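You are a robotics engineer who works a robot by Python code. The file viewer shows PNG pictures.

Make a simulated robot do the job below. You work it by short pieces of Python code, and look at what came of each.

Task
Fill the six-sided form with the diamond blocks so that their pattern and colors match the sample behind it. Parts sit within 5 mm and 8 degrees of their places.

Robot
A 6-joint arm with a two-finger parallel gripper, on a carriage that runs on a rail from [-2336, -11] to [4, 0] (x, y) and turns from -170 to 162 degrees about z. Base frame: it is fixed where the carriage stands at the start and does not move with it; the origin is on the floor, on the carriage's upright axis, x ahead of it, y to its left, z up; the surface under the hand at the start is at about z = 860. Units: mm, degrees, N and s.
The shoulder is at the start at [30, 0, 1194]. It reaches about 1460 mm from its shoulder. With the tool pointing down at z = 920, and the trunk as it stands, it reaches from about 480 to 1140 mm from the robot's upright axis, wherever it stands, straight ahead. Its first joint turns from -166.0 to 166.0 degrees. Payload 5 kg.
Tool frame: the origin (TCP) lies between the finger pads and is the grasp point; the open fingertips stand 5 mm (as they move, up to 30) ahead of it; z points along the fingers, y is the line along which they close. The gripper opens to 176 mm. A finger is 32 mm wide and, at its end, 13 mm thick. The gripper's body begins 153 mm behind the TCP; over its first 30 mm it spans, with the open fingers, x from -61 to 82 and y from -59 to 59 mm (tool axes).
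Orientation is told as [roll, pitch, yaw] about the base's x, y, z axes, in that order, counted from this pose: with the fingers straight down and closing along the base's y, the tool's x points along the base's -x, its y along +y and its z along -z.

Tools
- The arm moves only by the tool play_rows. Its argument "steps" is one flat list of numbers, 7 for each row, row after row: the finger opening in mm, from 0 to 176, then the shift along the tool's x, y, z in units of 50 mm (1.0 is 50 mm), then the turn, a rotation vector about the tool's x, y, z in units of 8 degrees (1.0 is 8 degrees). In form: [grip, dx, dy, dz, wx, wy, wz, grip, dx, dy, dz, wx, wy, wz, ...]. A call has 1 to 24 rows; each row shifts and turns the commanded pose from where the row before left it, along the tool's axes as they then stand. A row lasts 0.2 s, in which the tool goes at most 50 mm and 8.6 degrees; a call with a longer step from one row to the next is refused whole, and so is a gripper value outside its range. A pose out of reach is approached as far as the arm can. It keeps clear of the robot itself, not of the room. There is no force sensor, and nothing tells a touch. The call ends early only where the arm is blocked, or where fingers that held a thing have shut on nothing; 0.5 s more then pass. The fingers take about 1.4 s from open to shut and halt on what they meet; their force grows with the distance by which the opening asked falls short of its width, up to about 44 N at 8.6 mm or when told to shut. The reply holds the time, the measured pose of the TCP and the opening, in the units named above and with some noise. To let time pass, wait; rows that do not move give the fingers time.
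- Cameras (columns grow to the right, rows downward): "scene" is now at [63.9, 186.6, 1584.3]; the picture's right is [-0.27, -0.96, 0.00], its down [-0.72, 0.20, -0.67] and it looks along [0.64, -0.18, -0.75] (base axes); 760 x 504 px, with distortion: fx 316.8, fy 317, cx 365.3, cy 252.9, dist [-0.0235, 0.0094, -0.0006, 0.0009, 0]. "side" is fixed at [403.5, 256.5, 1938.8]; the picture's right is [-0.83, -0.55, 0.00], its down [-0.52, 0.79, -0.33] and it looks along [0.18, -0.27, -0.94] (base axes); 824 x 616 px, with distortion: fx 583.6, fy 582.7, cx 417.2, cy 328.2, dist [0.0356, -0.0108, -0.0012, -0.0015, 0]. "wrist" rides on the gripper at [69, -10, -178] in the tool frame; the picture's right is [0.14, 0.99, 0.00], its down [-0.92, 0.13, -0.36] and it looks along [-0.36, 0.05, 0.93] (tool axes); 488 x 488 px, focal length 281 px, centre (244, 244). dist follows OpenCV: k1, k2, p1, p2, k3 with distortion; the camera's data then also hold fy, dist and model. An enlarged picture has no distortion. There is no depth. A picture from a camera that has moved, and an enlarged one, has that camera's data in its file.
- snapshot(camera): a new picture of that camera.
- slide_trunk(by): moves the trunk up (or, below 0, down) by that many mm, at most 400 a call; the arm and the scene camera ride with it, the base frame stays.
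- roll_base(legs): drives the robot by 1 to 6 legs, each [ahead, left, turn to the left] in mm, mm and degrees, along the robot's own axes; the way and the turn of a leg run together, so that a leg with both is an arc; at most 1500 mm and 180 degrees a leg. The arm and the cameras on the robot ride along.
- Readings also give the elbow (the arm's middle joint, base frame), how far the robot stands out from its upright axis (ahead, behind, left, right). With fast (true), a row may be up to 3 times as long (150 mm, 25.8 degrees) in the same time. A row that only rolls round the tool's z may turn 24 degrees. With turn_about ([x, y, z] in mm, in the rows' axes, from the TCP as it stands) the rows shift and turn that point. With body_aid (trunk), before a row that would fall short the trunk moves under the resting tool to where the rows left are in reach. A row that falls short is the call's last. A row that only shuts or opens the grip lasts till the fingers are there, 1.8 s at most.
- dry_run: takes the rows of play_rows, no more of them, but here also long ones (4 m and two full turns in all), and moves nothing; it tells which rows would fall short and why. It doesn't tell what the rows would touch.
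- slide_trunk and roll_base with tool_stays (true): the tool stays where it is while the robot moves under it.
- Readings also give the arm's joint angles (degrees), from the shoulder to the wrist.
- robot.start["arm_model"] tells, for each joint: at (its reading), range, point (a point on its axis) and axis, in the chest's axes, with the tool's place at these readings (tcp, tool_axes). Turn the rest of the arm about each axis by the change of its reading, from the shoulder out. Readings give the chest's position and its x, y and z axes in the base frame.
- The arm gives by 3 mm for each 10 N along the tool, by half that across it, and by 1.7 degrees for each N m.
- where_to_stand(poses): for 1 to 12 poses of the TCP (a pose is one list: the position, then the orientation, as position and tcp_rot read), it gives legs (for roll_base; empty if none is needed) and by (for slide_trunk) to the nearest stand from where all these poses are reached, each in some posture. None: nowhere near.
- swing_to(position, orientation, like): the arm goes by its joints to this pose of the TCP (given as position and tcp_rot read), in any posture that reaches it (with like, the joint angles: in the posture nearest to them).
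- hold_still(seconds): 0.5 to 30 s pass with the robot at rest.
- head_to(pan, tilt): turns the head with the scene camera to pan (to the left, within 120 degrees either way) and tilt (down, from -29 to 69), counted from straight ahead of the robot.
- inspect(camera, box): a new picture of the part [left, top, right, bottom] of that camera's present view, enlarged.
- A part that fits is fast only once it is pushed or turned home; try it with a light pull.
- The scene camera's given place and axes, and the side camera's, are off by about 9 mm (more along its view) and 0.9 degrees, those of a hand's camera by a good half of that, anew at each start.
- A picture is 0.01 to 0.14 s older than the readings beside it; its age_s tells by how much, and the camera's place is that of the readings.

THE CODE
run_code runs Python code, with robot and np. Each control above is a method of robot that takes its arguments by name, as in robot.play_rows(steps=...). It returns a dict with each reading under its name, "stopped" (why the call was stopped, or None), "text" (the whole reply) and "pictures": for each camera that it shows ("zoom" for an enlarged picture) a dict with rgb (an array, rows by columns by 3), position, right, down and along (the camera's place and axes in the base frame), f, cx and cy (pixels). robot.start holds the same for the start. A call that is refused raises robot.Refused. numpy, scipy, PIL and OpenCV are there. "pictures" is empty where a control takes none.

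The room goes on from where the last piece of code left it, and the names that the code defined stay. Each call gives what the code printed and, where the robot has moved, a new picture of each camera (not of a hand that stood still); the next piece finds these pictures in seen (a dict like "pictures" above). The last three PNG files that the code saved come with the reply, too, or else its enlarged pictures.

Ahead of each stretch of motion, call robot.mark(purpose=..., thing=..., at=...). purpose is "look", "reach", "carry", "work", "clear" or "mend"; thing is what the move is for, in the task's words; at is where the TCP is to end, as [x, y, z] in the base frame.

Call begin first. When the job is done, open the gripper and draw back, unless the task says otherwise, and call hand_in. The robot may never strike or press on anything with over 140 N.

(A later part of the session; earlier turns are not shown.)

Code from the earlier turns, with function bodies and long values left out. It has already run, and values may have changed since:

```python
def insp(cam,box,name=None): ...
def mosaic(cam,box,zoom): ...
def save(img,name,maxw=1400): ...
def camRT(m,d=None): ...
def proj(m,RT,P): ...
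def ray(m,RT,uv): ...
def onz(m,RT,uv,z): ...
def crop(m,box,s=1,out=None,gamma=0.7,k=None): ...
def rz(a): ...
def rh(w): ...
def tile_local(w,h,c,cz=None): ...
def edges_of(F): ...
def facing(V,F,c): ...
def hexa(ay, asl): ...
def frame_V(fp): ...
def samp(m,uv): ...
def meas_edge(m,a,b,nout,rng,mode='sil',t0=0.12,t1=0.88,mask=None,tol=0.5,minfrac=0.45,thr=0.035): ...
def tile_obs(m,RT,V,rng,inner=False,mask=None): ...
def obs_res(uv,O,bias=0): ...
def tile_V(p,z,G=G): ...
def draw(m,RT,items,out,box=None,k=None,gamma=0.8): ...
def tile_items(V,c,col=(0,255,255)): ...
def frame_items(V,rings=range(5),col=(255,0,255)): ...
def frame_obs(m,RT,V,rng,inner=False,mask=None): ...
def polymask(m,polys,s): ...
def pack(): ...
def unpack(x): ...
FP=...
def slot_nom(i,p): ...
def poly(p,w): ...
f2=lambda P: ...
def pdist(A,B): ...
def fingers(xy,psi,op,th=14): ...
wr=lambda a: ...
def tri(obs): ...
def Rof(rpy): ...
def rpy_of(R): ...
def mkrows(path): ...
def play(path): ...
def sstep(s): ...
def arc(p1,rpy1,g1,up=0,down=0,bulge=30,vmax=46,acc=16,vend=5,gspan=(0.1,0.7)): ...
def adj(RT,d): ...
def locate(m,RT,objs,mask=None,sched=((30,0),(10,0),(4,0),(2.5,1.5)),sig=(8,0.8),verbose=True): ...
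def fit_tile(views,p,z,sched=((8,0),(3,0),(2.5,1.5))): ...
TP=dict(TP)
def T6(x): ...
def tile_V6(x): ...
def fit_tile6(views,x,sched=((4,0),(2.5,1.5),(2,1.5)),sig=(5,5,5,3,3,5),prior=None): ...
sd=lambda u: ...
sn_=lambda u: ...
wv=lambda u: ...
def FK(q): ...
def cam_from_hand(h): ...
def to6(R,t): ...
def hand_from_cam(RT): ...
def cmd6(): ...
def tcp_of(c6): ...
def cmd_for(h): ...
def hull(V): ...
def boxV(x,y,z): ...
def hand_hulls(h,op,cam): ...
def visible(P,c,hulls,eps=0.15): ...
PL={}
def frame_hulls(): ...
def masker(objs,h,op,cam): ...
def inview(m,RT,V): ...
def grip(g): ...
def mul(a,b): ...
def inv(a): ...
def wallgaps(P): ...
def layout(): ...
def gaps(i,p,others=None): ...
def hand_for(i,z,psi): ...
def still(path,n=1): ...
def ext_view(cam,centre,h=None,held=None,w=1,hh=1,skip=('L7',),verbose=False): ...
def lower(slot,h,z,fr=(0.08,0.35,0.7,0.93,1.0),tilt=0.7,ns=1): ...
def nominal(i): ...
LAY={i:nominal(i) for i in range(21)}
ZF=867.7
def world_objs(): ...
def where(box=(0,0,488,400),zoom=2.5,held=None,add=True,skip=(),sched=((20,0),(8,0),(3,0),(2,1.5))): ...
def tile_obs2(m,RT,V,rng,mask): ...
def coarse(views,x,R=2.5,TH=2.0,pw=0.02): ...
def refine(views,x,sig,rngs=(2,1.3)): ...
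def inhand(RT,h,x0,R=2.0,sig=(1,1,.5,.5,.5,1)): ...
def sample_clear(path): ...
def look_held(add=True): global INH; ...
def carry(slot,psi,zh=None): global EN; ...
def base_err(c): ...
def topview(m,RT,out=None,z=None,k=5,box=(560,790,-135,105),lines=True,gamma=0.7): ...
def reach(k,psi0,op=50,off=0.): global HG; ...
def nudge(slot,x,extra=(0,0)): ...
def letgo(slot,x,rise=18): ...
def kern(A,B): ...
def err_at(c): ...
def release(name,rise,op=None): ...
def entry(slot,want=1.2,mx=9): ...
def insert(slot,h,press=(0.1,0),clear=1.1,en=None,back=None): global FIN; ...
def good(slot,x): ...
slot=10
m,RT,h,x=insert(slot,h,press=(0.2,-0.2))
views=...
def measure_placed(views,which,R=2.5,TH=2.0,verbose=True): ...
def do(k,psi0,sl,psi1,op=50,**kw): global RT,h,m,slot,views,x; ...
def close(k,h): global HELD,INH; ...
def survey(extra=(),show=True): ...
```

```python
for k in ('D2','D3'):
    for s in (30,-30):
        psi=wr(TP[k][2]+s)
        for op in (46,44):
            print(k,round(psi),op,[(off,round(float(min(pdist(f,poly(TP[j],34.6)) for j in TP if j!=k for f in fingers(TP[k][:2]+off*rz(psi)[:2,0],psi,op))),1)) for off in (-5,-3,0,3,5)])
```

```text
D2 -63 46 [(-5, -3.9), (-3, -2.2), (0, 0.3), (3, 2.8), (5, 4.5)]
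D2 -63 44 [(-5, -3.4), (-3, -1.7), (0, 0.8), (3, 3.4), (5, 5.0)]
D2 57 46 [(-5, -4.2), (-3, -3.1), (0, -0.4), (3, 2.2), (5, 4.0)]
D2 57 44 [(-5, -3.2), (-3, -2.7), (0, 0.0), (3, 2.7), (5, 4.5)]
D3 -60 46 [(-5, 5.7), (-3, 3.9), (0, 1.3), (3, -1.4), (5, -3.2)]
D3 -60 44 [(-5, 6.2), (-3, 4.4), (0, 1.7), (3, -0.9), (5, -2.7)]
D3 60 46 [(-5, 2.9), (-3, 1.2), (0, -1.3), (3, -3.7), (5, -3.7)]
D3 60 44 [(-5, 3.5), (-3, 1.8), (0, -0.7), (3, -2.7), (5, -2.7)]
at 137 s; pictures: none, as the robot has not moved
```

```python
def do(k,psi0,sl,psi1,op=50,off=0.,**kw):
    global m,RT,h,x,slot,views
    slot=sl; m,RT,h=reach(k,psi0,op,off); close(k,h); survey(show=False)
    m,RT,h,x=carry(slot,psi1)
    kw.setdefault('clear',1.5)
    m,RT,h,x=insert(slot,h,**kw)
    if good(slot,x): views=letgo(slot,x)
    else: print('NOT RELEASED')
do('D3',-60,20,-120,op=46,off=-4,press=(0,-0.3),back=(-0.6,0.3))
```

```text
D3 check [ 0.01 -0.   -0.01] [10, 9] 0.05
psi -60.1 finger clear 4.8 sample clear 195
t 139.4 cmd [575.94 179.53 911.32] [  0.     0.   -60.41] | read [575.6, 179.6, 910.8] [-0.1, 0.1, -60.4] grip 46.1 rows 12
hand [568.55 183.19 876.4   -0.08  -0.21 -60.  ] vs predicted [-0.62 -0.1   0.28 -0.19  0.08  0.13] edges 23 med 0.03
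off the grasp pose [-0.62 -0.1   0.28 -0.08 -0.21  0.13] block edges 10
t 139.9 cmd [575.94 179.53 911.32] [  0.     0.   -60.41] | read [575.6, 179.6, 910.8] [-0.1, 0.2, -60.5] grip 34.2 rows 1
hand [568.47 183.18 876.46  -0.08  -0.17 -60.06] vs predicted [-0.59 -0.09  0.3  -0.15  0.11  0.05] edges 11 med 0.03
held [570.62 179.36 855.28   0.14   0.13  89.76] edges 11 0.06
in hand [  4.27  -0.09 -21.14   0.18  -0.1  149.77]
 !! slot 3 dz -0.50 [ 0.12 -0.16] 10 0.1
0:(0.1 0.1 -0.0) 17:(-0.2 -0.3 0.2) 16:(-0.2 -0.6 0.3) 11:(0.3 -0.2 0.6) 5:(0.4 -0.4 0.3) 1:(0.0 -0.1 0.0) 10:(0.2 -0.7 0.3) 6:(0.2 -0.1 -0.1) 4:(0.5 -0.6 0.0) 15:(0.0 -0.8 0.5) 9:(-0.0 0.4 -0.0) 2:(0.3 0.5 0.0) 3:(-0.5 0.5 -0.6) 14:(-0.0 0.1 -0.0)
entry offset [-0.4  1.2] gap 1.2
t 143.0 cmd [652.48 -63.84 953.9 ] [  -0.01    0.09 -119.72] | read [651.9, -63.4, 952.9] [-0.1, 0.0, -119.9] grip 34.2 rows 13
hand [ 646.44  -63.26  919.05    0.04   -0.26 -119.37] vs predicted [-0.49 -0.42 -0.21 -0.06 -0.09  0.01] edges 16 med 0.08
held [644.21 -67.05 897.86   0.06   0.2   30.4 ] edges 8 0.07
in-hand change [ 0.03 -0.01 -0.08  0.05  0.09 -0.  ]
off entry [-0.55 -0.46] 0.01 {5: 2.0, 6: 1.64, 4: 0.94, 14: 0.84, 'w3': 1.86}
push False overrim False
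t 144.2 cmd [652.46 -64.5  931.11] [   0.11    0.19 -119.72] | read [651.5, -64.1, 931.2] [-0.1, 0.0, -119.8] grip 34.2 rows 5
hand [ 646.49  -63.28  896.01    0.1    -0.22 -119.35] vs predicted [-0.43  0.28 -0.18 -0.12 -0.13  0.02] edges 16 med 0.07
held [644.43 -67.22 874.74   0.04   0.15  30.9 ] edges 9 0.26
in-hand change [ 0.07  0.2  -0.07  0.    0.02  0.48]
off place [-0.73  0.57] 0.51 z-zf -0.19 above floor 7.0 {5: 1.93, 6: 1.28, 4: 0.84, 14: 0.56, 'w3': 1.97}
t 145.5 cmd [652.46 -64.5  949.11] [   0.11    0.19 -119.72] | read [653.0, -65.1, 948.4] [0.0, 0.0, -119.9] grip 42.2 rows 3
hand [ 646.41  -64.4   914.06    0.18   -0.2  -119.37] vs predicted [-0.52 -0.86 -0.35 -0.05 -0.12  0.01] edges 16 med 0.06
 slot 20 change [-0.03  0.32 -0.58] off place [-0.77  0.89 -0.07] edges 20 0.04 score 0.77 
free fit [644.18 -66.98 867.59   0.13   0.44  30.21] 20 0.04 gaps {5: 1.83, 6: 1.57, 4: 0.7, 14: 0.97, 'w3': 2.1}
at 145 s; pictures: scene, wrist, side, a.png, b.png, c.png
```

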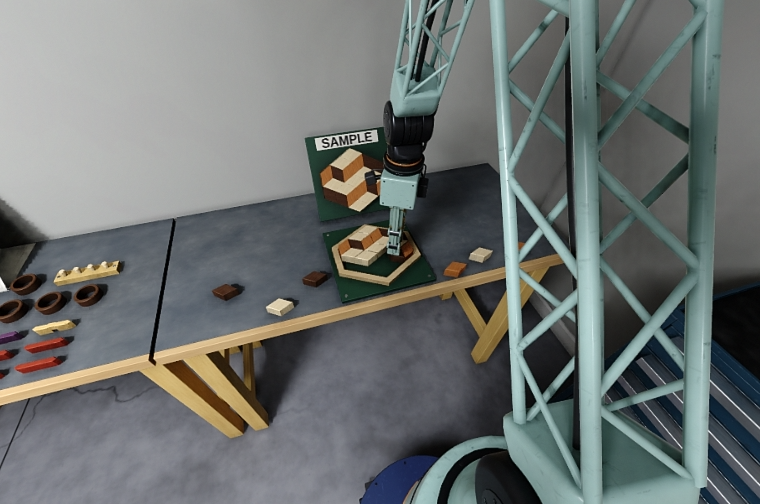

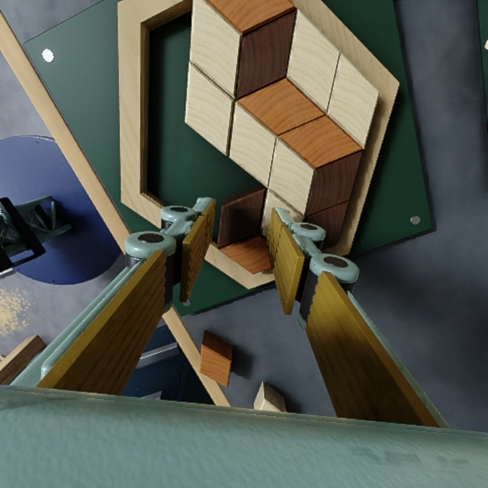

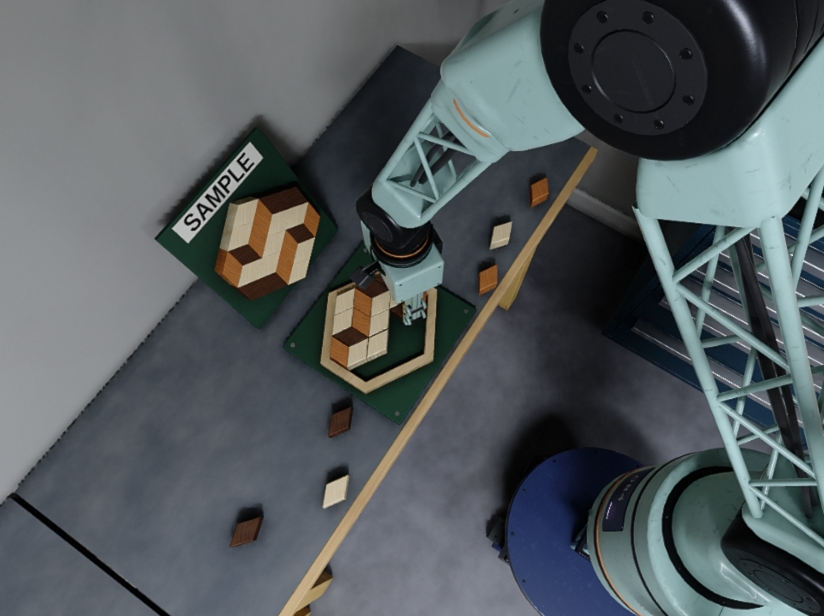

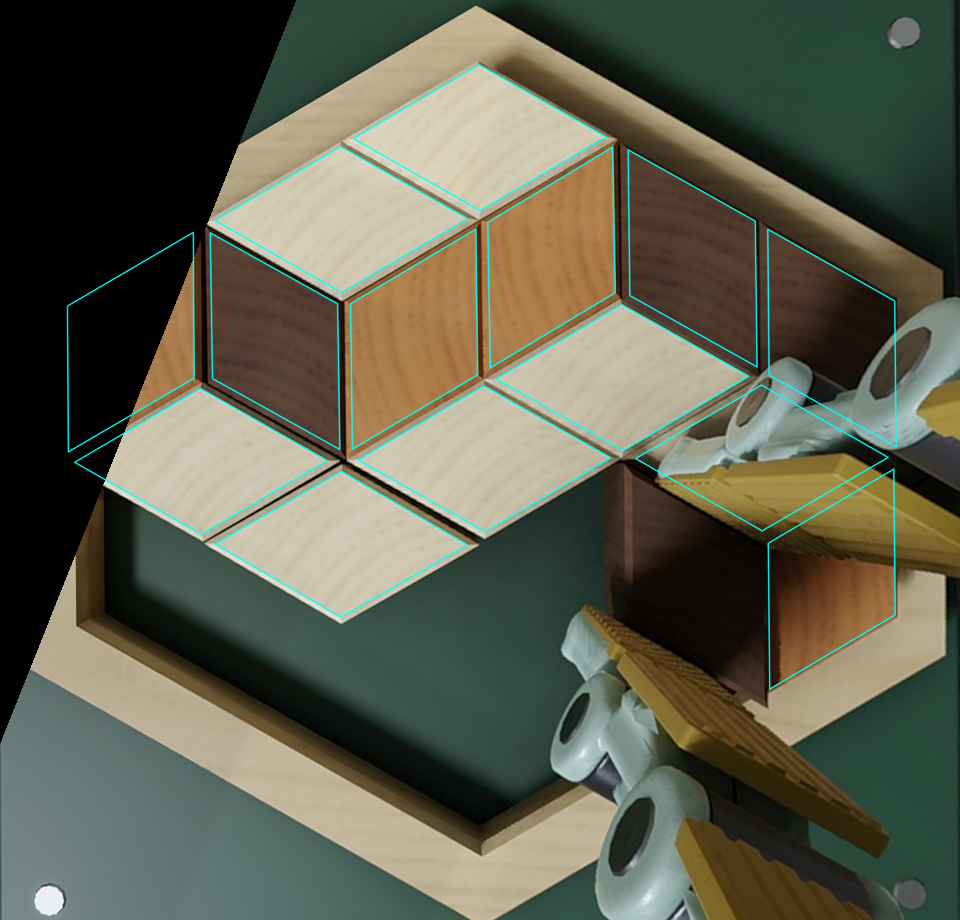

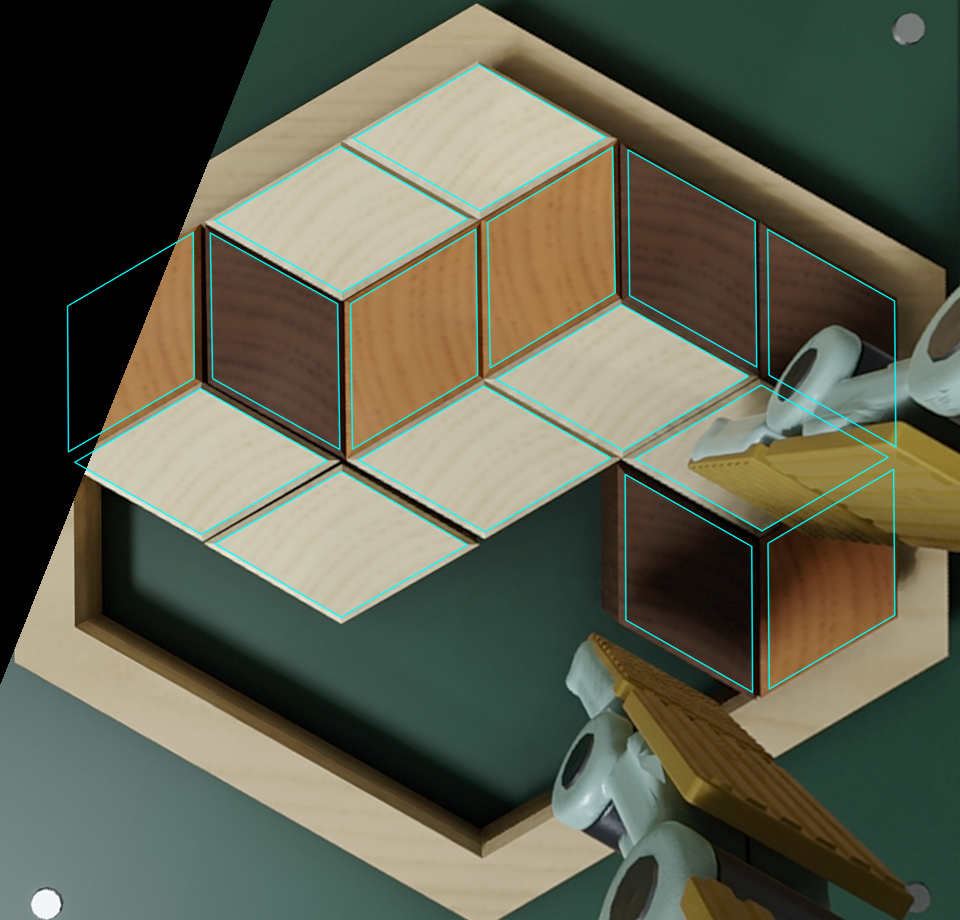

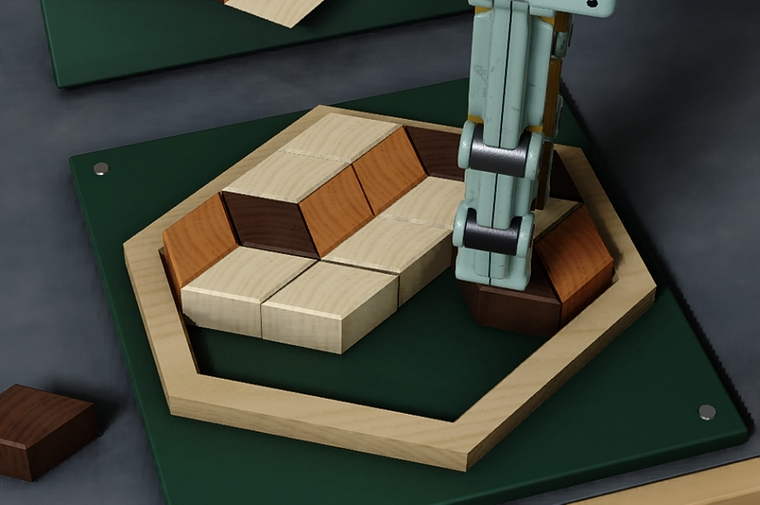

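```python
do('O5',-116,13,-60,press=(0.3,-0.4),back=(-0.6,0.3))
```

```text
O5 check [-0.01  0.   -0.07] [1, 10] 0.027
psi -116.4 finger clear 75.1 sample clear 164
t 148.5 cmd [ 574.65 -444.76  911.31] [   0.      0.   -116.78] | read [573.7, -446.0, 909.4] [-0.1, 0.1, -117.0] grip 50.7 rows 13
hand [ 568.02 -449.73  876.11    0.     -0.42 -116.55] vs predicted [-0.76 -0.82 -0.01 -0.06 -0.19 -0.19] edges 17 med 0.08
off the grasp pose [-0.76 -0.82 -0.01  0.   -0.42 -0.19] block edges 9
t 149.6 cmd [ 574.65 -444.76  911.31] [   0.      0.   -116.78] | read [573.9, -446.0, 909.1] [-0.1, 0.0, -117.0] grip 33.9 rows 1
hand [ 568.4  -449.88  876.57    0.07   -0.58 -116.56] vs predicted [-0.14 -0.72  0.46  0.02 -0.3  -0.14] edges 8 med 0.05
held [ 568.39 -448.96  855.75    0.07    0.08   92.93] edges 10 0.04
in hand [  -1.     -0.02  -20.35   -0.13   -0.28 -150.51]
 !! slot 11 dz 0.30 [ 0.85 -0.46] 15 0.1
 !! slot 10 dz 0.35 [ 1.03 -0.52] 15 0.13
0:(0.1 0.1 0.0) 17:(-0.1 -0.4 0.2) 16:(-0.2 -0.5 0.3) 11:(0.3 -0.2 0.6) 5:(0.4 -0.3 0.3) 1:(0.0 -0.1 0.0) 10:(0.2 -0.6 0.3) 6:(0.2 -0.1 -0.1) 4:(0.4 -0.6 0.1) 15:(-0.0 -0.8 0.5) 9:(-0.0 0.4 -0.0) 2:(0.3 0.5 -0.0) 3:(-0.5 0.5 -0.6) 14:(-0.0 0.2 0.2) 20:(-0.8 0.9 -0.1)
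entry offset [-2.2  2. ] gap 1.2
t 152.9 cmd [649.06 -32.92 952.91] [ -0.12   0.   -59.41] | read [647.9, -31.9, 952.2] [-0.2, 0.0, -59.6] grip 33.9 rows 15
hand [642.55 -31.1  917.98  -0.09  -0.19 -59.23] vs predicted [-0.64  0.65 -0.52 -0.11  0.12 -0.13] edges 20 med 0.04
held [641.98 -30.3  897.68   0.04  -0.24 150.25] edges 11 0.06
in-hand change [-0.05 -0.03  0.05  0.   -0.08 -0.01]
off entry [-0.74  0.69] -0.14 {5: 4.79, 6: 4.55, 4: 1.49, 3: 0.89, 20: 2.04}
push True overrim False
t 154.7 cmd [650.94 -34.95 931.06] [ -0.01  -0.13 -59.34] | read [649.8, -35.3, 929.9] [0.1, -0.3, -59.1] grip 33.9 rows 7
hand [644.84 -33.48 895.85   0.24  -0.56 -58.73] vs predicted [-0.29  0.34 -0.51  0.12 -0.12  0.29] edges 16 med 0.02
held [644.43 -32.75 875.54  -0.03   0.26 150.73] edges 11 0.04
in-hand change [ 0.01 -0.01  0.    0.03  0.01 -0.02]
 slot 20 change [ 0.03 -0.62  0.29] off place [-0.75  0.26  0.22] edges 8 0.07 score 0.81 
off place [-0.5   0.25] 0.34 z-zf -0.30 above floor 7.8 {5: 1.46, 6: 1.22, 4: 0.49, 3: 0.65, 20: 0.22}
t 156.2 cmd [650.94 -34.95 949.06] [ -0.01  -0.13 -59.34] | read [651.4, -34.4, 947.5] [0.1, -0.2, -59.6] grip 42.3 rows 3
hand [645.68 -34.48 913.94   0.24  -0.59 -59.23] vs predicted [ 0.54 -0.68 -0.64  0.12 -0.16 -0.21] edges 20 med 0.03
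 slot 13 change [0.12 0.17 0.27] off place [-0.38  0.42  0.61] edges 25 0.08 score 0.86 
 slot 4 change [0.26 0.53 0.36] off place [ 0.7  -0.06  0.43] edges 14 0.1 score 0.79 
free fit [644.46 -32.63 867.47  -0.16   0.25 -29.03] 25 0.09 gaps {5: 1.44, 6: 1.21, 4: 0.84, 3: 0.42, 20: 0.27}
at 156 s; pictures: scene, wrist, side, a.png, b.png, c.png
```

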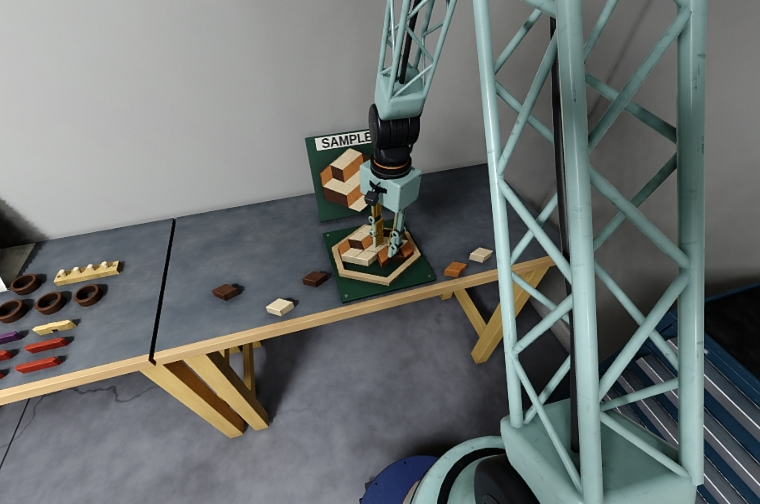

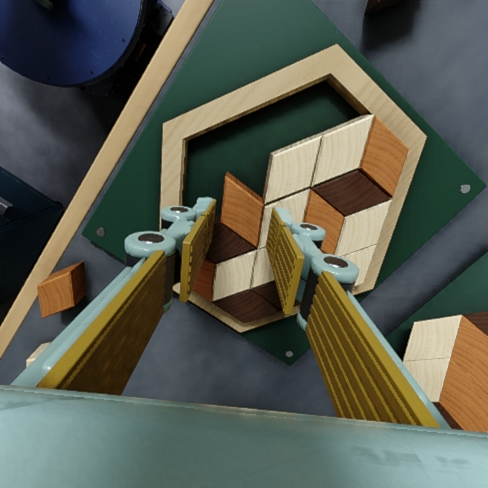

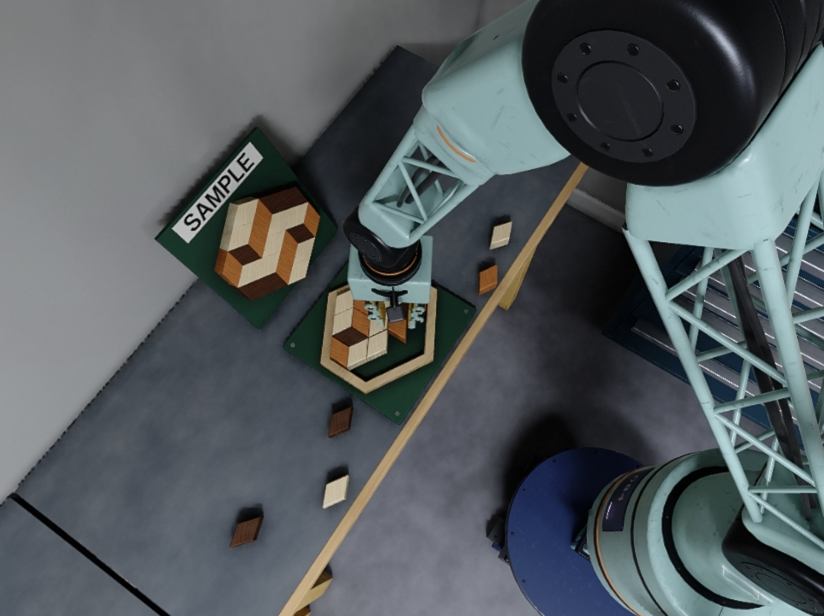

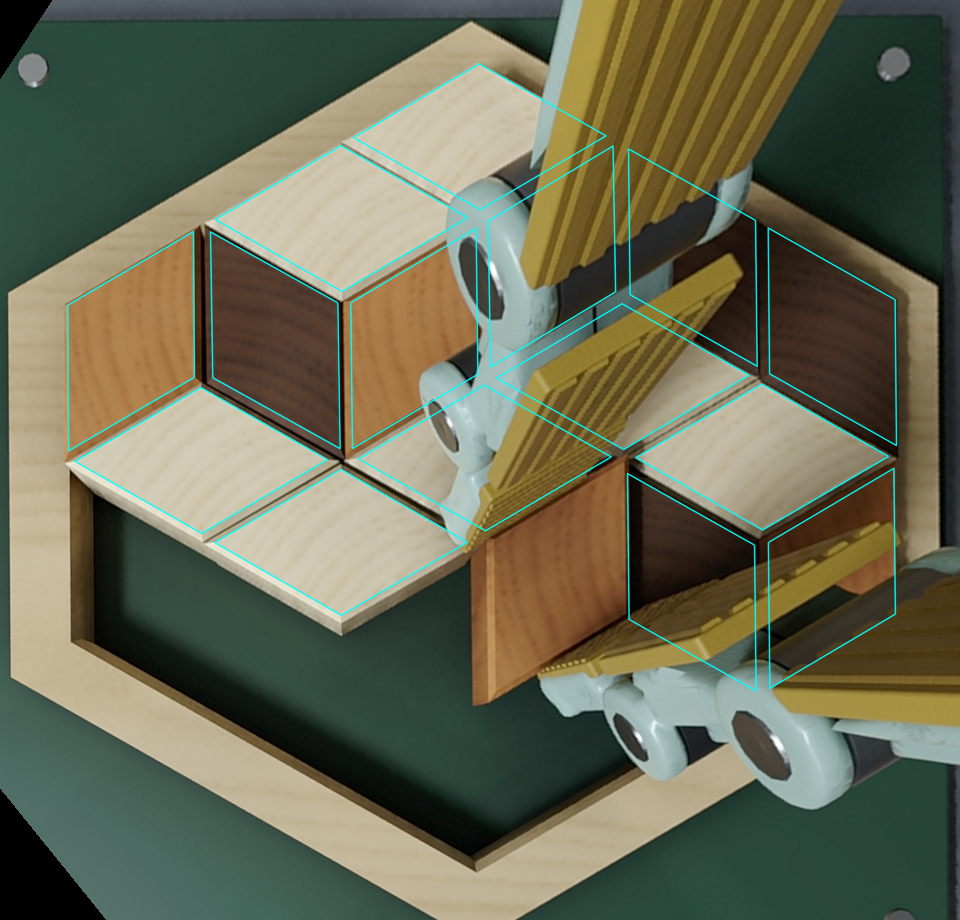

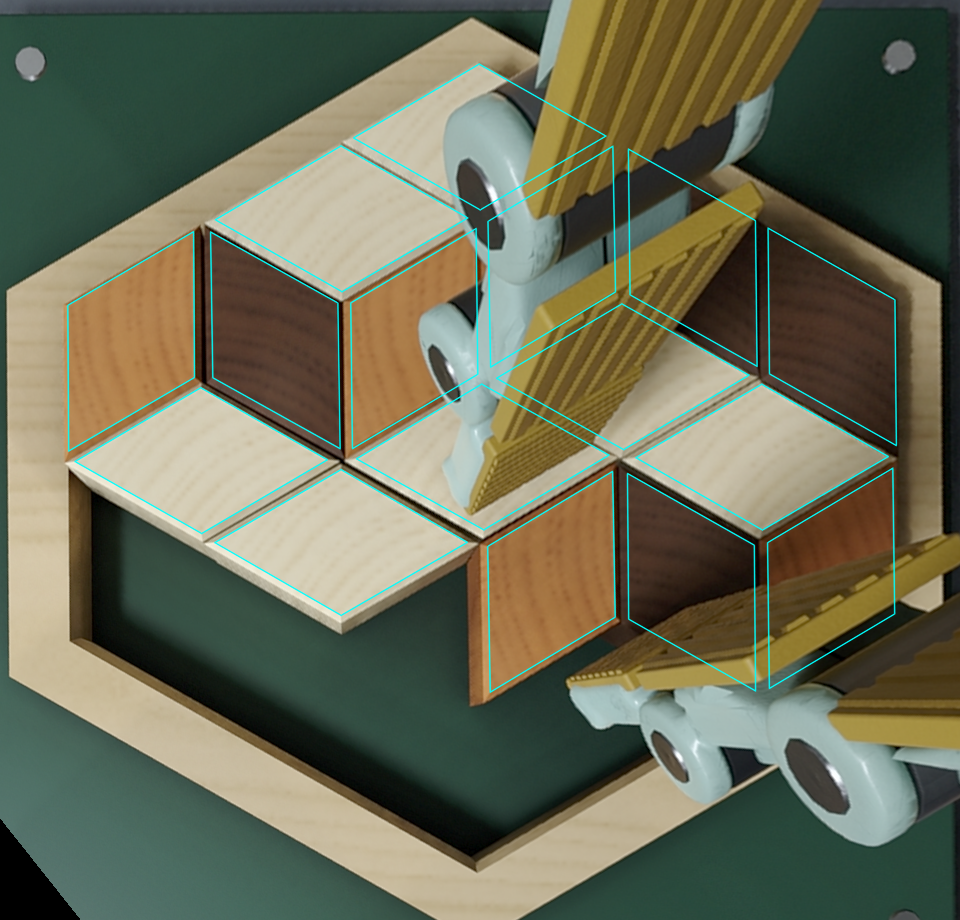

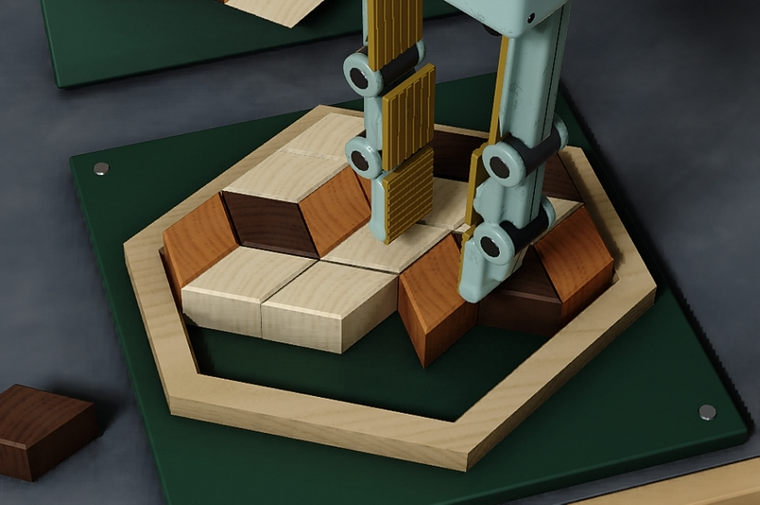

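```python
do('L8',-67,7,-60,press=(0.1,0),back=(-0.8,0))
```

```text
L8 check [ 0.03 -0.05 -0.01] [11, 9] 0.115
psi -67.4 finger clear 55.1 sample clear 159
t 158.7 cmd [ 588.74 -314.95  911.09] [  0.     0.   -67.75] | read [587.6, -314.8, 910.0] [-0.1, 0.4, -67.9] grip 50.4 rows 11
hand [ 581.73 -316.67  876.31    0.16    0.03  -67.43] vs predicted [-0.85  0.82  0.19  0.04  0.33 -0.  ] edges 18 med 0.05
off the grasp pose [-0.85  0.82  0.19  0.16  0.03 -0.  ] block edges 10
t 159.6 cmd [ 588.74 -314.95  911.09] [  0.     0.   -67.75] | read [587.4, -314.7, 910.4] [0.0, 0.3, -67.9] grip 34.1 rows 1
hand [ 581.66 -316.6   876.98    0.06   -0.17  -67.38] vs predicted [-0.79  0.76  0.83 -0.07  0.08  0.05] edges 10 med 0.07
held [ 582.04 -317.65  855.05    0.21   -0.14   82.16] edges 11 0.07
in hand [  1.03  -0.15 -21.26   0.33  -0.03 149.59]
 !! slot 11 dz 0.26 [ 0.93 -0.39] 15 0.1
0:(0.1 0.2 0.0) 17:(-0.1 -0.4 0.2) 16:(-0.2 -0.5 0.2) 11:(0.2 -0.2 0.7) 5:(0.4 -0.3 0.2) 1:(0.1 -0.1 0.2) 10:(0.2 -0.6 0.3) 6:(0.2 -0.1 -0.1) 4:(0.7 -0.1 0.3) 15:(0.2 -0.6 0.5) 9:(-0.0 0.4 -0.0) 2:(0.3 0.5 0.0) 3:(-0.3 0.6 -0.3) 14:(-0.0 0.2 0.1) 20:(-0.7 0.3 0.4) 13:(-0.4 0.4 0.7)
entry offset [-2.   0.2] gap 1.2
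t 162.4 cmd [618.58 -50.43 953.86] [  0.13   0.1  -59.48] | read [619.1, -51.6, 953.5] [-0.1, 0.3, -59.6] grip 34.1 rows 12
hand [612.62 -50.31 920.13   0.14  -0.01 -59.17] vs predicted [ 0.23 -0.89  0.74 -0.13  0.19  0.03] edges 23 med 0.05
held [613.05 -51.23 898.91   0.24  -0.16  90.44] edges 11 0.08
in-hand change [-0.03  0.    0.03  0.03 -0.06  0.02]
off entry [ 0.14 -0.83] 0.05 {14: 1.57, 20: 0.76, 13: 1.73, 'w3': 0.25}
push True overrim False
t 164.2 cmd [619.59 -50.1  930.47] [  0.2   -0.07 -59.52] | read [618.9, -49.9, 929.0] [0.4, -0.1, -59.6] grip 34.1 rows 7
hand [613.42 -48.77 895.11   0.5   -0.4  -59.18] vs predicted [-0.05  0.45 -0.65  0.18 -0.04  0.05] edges 20 med 0.03
held [614.06 -49.72 873.91  -0.32  -0.03  90.45] edges 11 0.09
in-hand change [-0.    0.03  0.02 -0.04 -0.02  0.02]
 slot 4 change [-1.25  2.15  0.01] off place [-0.58  2.07  0.36] edges 9 0.12 score 0.80 
 slot 13 change [ 0.94  0.36 -0.59] off place [0.54 0.79 0.08] edges 14 0.05 score 0.85 
off place [-0.85  0.88] 0.06 z-zf -1.01 above floor 6.2 {14: 1.42, 20: 0.61, 13: 1.39, 'w3': 1.88}
t 165.5 cmd [619.59 -50.1  948.47] [  0.2   -0.07 -59.52] | read [619.4, -50.3, 947.3] [0.2, -0.1, -59.5] grip 42.6 rows 3
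hand [613.47 -48.77 912.87   0.51  -0.44 -59.15] vs predicted [-0.02  0.43 -1.11  0.18 -0.09  0.08] edges 24 med 0.06
 slot 7 change [0.7  1.04 0.56] off place [-0.15  1.92  0.62] edges 20 0.07 score 0.87 
 slot 4 change [ 1.28 -2.11  0.01] off place [ 0.7  -0.04  0.37] edges 10 0.1 score 0.78 
free fit [614.75 -48.67 867.63   0.07  -0.06  91.  ] 20 0.07 gaps {14: 2.19, 20: 0.44, 13: -0.12, 'w3': 2.91}
at 165 s; pictures: scene, wrist, side, a.png, b.png, c.png
```

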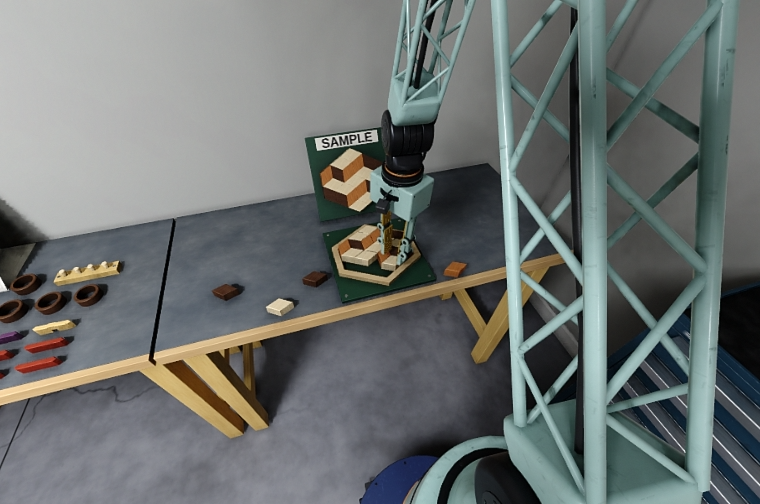

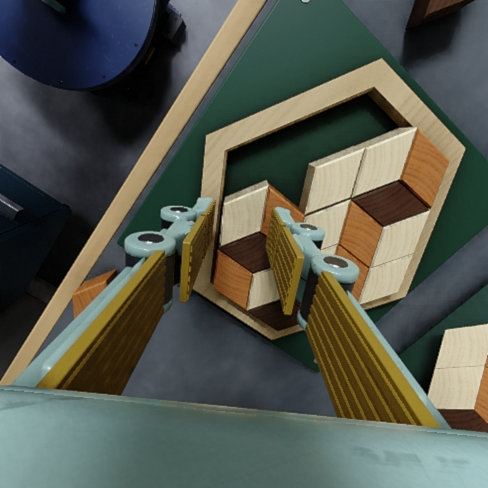

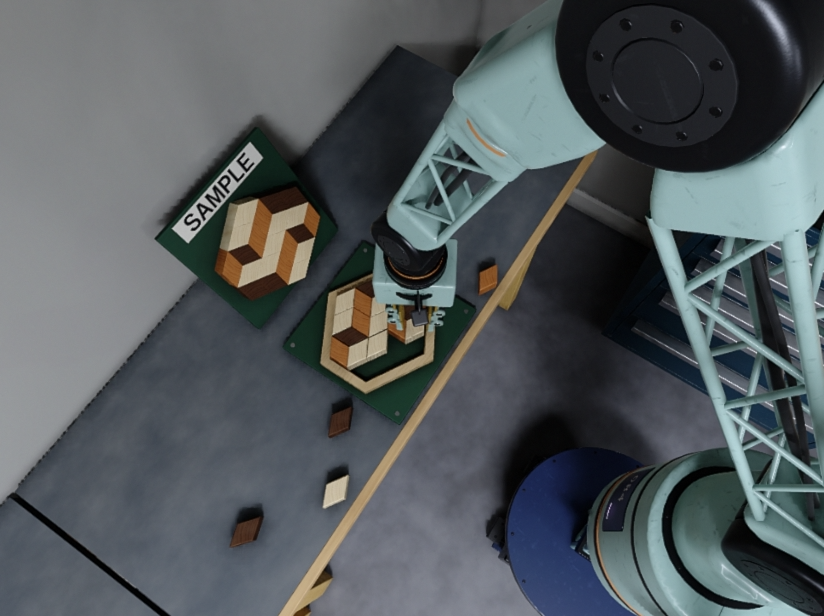

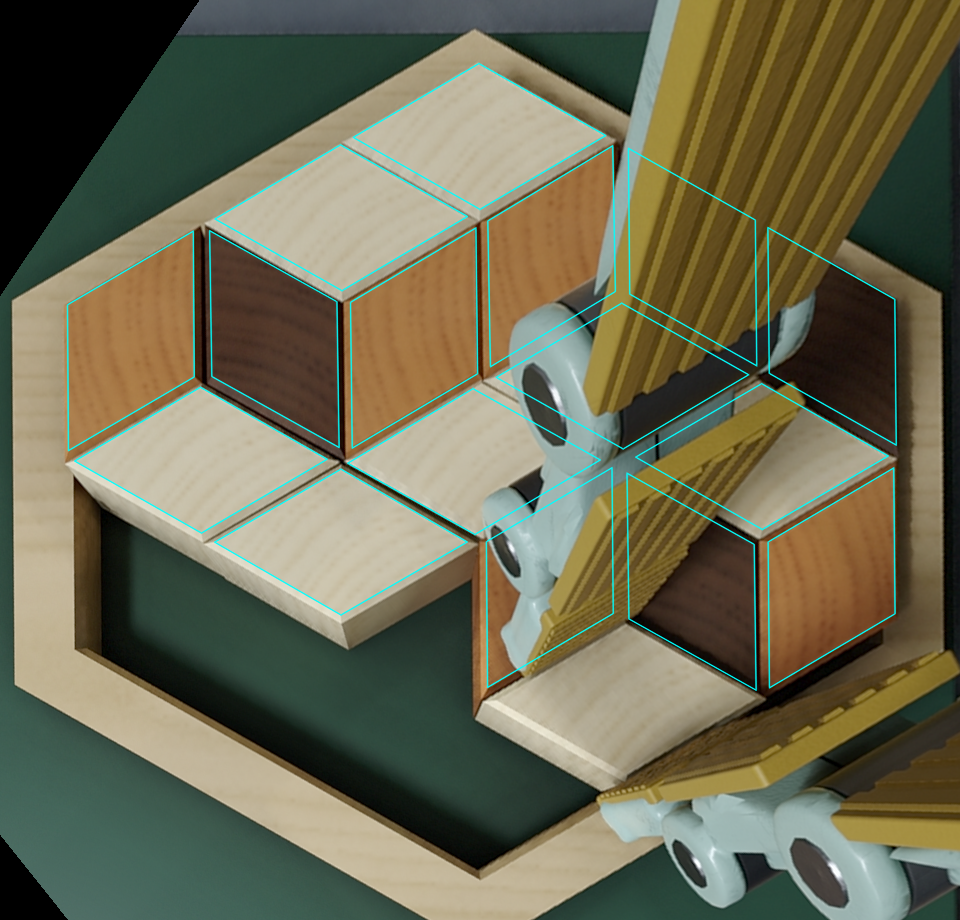

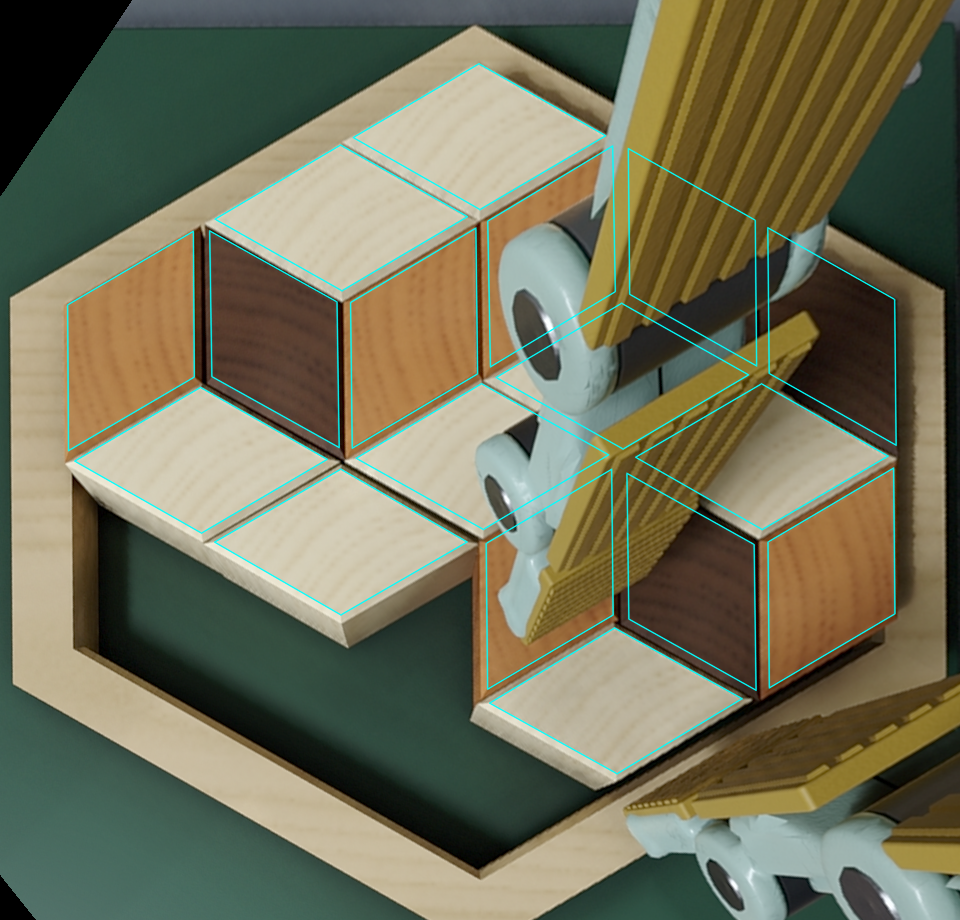

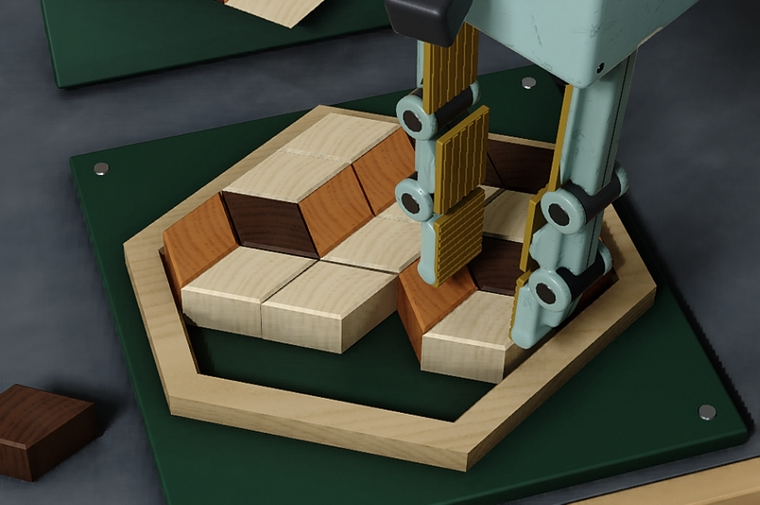

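```python
do('O4',-59,12,0,press=(0.2,-0.4),back=(-0.6,0.2),clear=1.7)
```

```text
O4 check [-0.04  0.08  0.01] [10, 11] 0.118
psi -58.7 finger clear 99.0 sample clear 188
t 167.8 cmd [ 559.64 -216.61  911.1 ] [  0.     0.   -59.04] | read [557.8, -214.5, 909.9] [-0.1, 0.1, -58.9] grip 50.3 rows 9
hand [ 552.01 -216.51  876.29    0.05   -0.12  -58.58] vs predicted [-0.84  1.41  0.18 -0.09  0.13  0.16] edges 16 med 0.03
off the grasp pose [-0.84  1.41  0.18  0.05 -0.12  0.16] block edges 9
t 168.3 cmd [ 559.64 -216.61  911.1 ] [  0.     0.   -59.04] | read [557.7, -214.4, 909.7] [-0.1, 0.1, -58.9] grip 34.1 rows 1
hand [ 551.59 -216.6   876.81    0.     -0.18  -58.56] vs predicted [-1.14  1.12  0.67 -0.13  0.06  0.16] edges 7 med 0.02
held [ 552.89 -218.07  855.72    0.01   -0.     91.19] edges 11 0.04
in hand [  1.75  -0.08 -20.58   0.12  -0.09 149.77]
 !! slot 11 dz 0.25 [ 1.   -0.34] 15 0.08
 !! slot 13 dz 0.12 [ 0.43 -0.73] 15 0.05
0:(0.1 0.2 0.0) 17:(-0.1 -0.4 0.1) 16:(-0.2 -0.5 0.2) 11:(0.2 -0.2 0.7) 5:(0.4 -0.2 0.2) 1:(0.1 -0.1 0.2) 10:(0.5 -0.4 0.3) 6:(0.2 -0.1 -0.1) 4:(0.7 -0.1 0.4) 15:(0.2 -0.6 0.5) 9:(-0.0 0.4 -0.0) 2:(0.3 0.5 0.0) 3:(-0.3 0.6 -0.3) 14:(-0.0 0.2 0.1) 20:(-0.7 0.3 0.4) 13:(0.2 0.8 0.2) 7:(-0.2 1.9 0.6)
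entry offset [-2.4  1.8] gap 1.2
t 171.4 cmd [626.75   2.07 953.14] [-0.15  0.19  0.34] | read [626.5, 2.2, 952.7] [-0.1, 0.3, 0.1] grip 34.1 rows 13
hand [620.03   3.4  918.81   0.11  -0.1    0.52] vs predicted [-0.37 -0.09  0.09  0.04  0.04 -0.09] edges 22 med 0.04
held [621.76   3.42 898.25  -0.01  -0.09 150.29] edges 10 0.07
in-hand change [-0.05  0.05  0.01  0.01 -0.04 -0.  ]
off entry [-0.44 -0.04] -0.1 {4: 4.42, 3: 1.71, 13: 1.15, 7: 0.25, 'w2': -1.03}
push True overrim True
t 173.2 cmd [628.76   0.5  930.95] [-0.18  0.13  0.4 ] | read [626.4, 0.1, 932.0] [-0.1, 0.2, 0.1] grip 34.1 rows 7
hand [621.83   1.77 896.05   0.07  -0.13   0.53] vs predicted [-0.57 -0.11 -0.22  0.04  0.06 -0.13] edges 23 med 0.04
held [623.59   1.77 875.46   0.01  -0.01 150.27] edges 9 0.06
in-hand change [ 0.02 -0.02 -0.03  0.    0.04 -0.04]
 slot 7 change [-0.03 -2.06 -0.52] off place [-0.22 -0.14  0.05] edges 18 0.08 score 0.81 
off place [-1.01  0.11] -0.12 z-zf -0.32 above floor 7.8 {4: 2.02, 3: 0.77, 13: -0.54, 7: 0.65, 'w2': 1.37}
t 174.7 cmd [628.76   0.5  948.95] [-0.18  0.13  0.4 ] | read [628.4, 1.9, 948.5] [-0.1, 0.2, 0.1] grip 42.2 rows 3
hand [622.86   3.04 914.68   0.05  -0.18   0.52] vs predicted [ 0.43  1.16  0.19  0.02  0.01 -0.14] edges 22 med 0.04
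 slot 12 change [ 0.28  0.15 -0.64] off place [-0.73  0.26 -0.77] edges 26 0.08 score 0.82 
free fit [623.84   1.91 867.6   -0.05   0.11 -30.37] 26 0.06 gaps {4: 1.85, 3: 0.69, 13: -0.73, 7: 0.89, 'w2': 1.54}
at 175 s; pictures: scene, wrist, side, a.png, b.png, c.png
```

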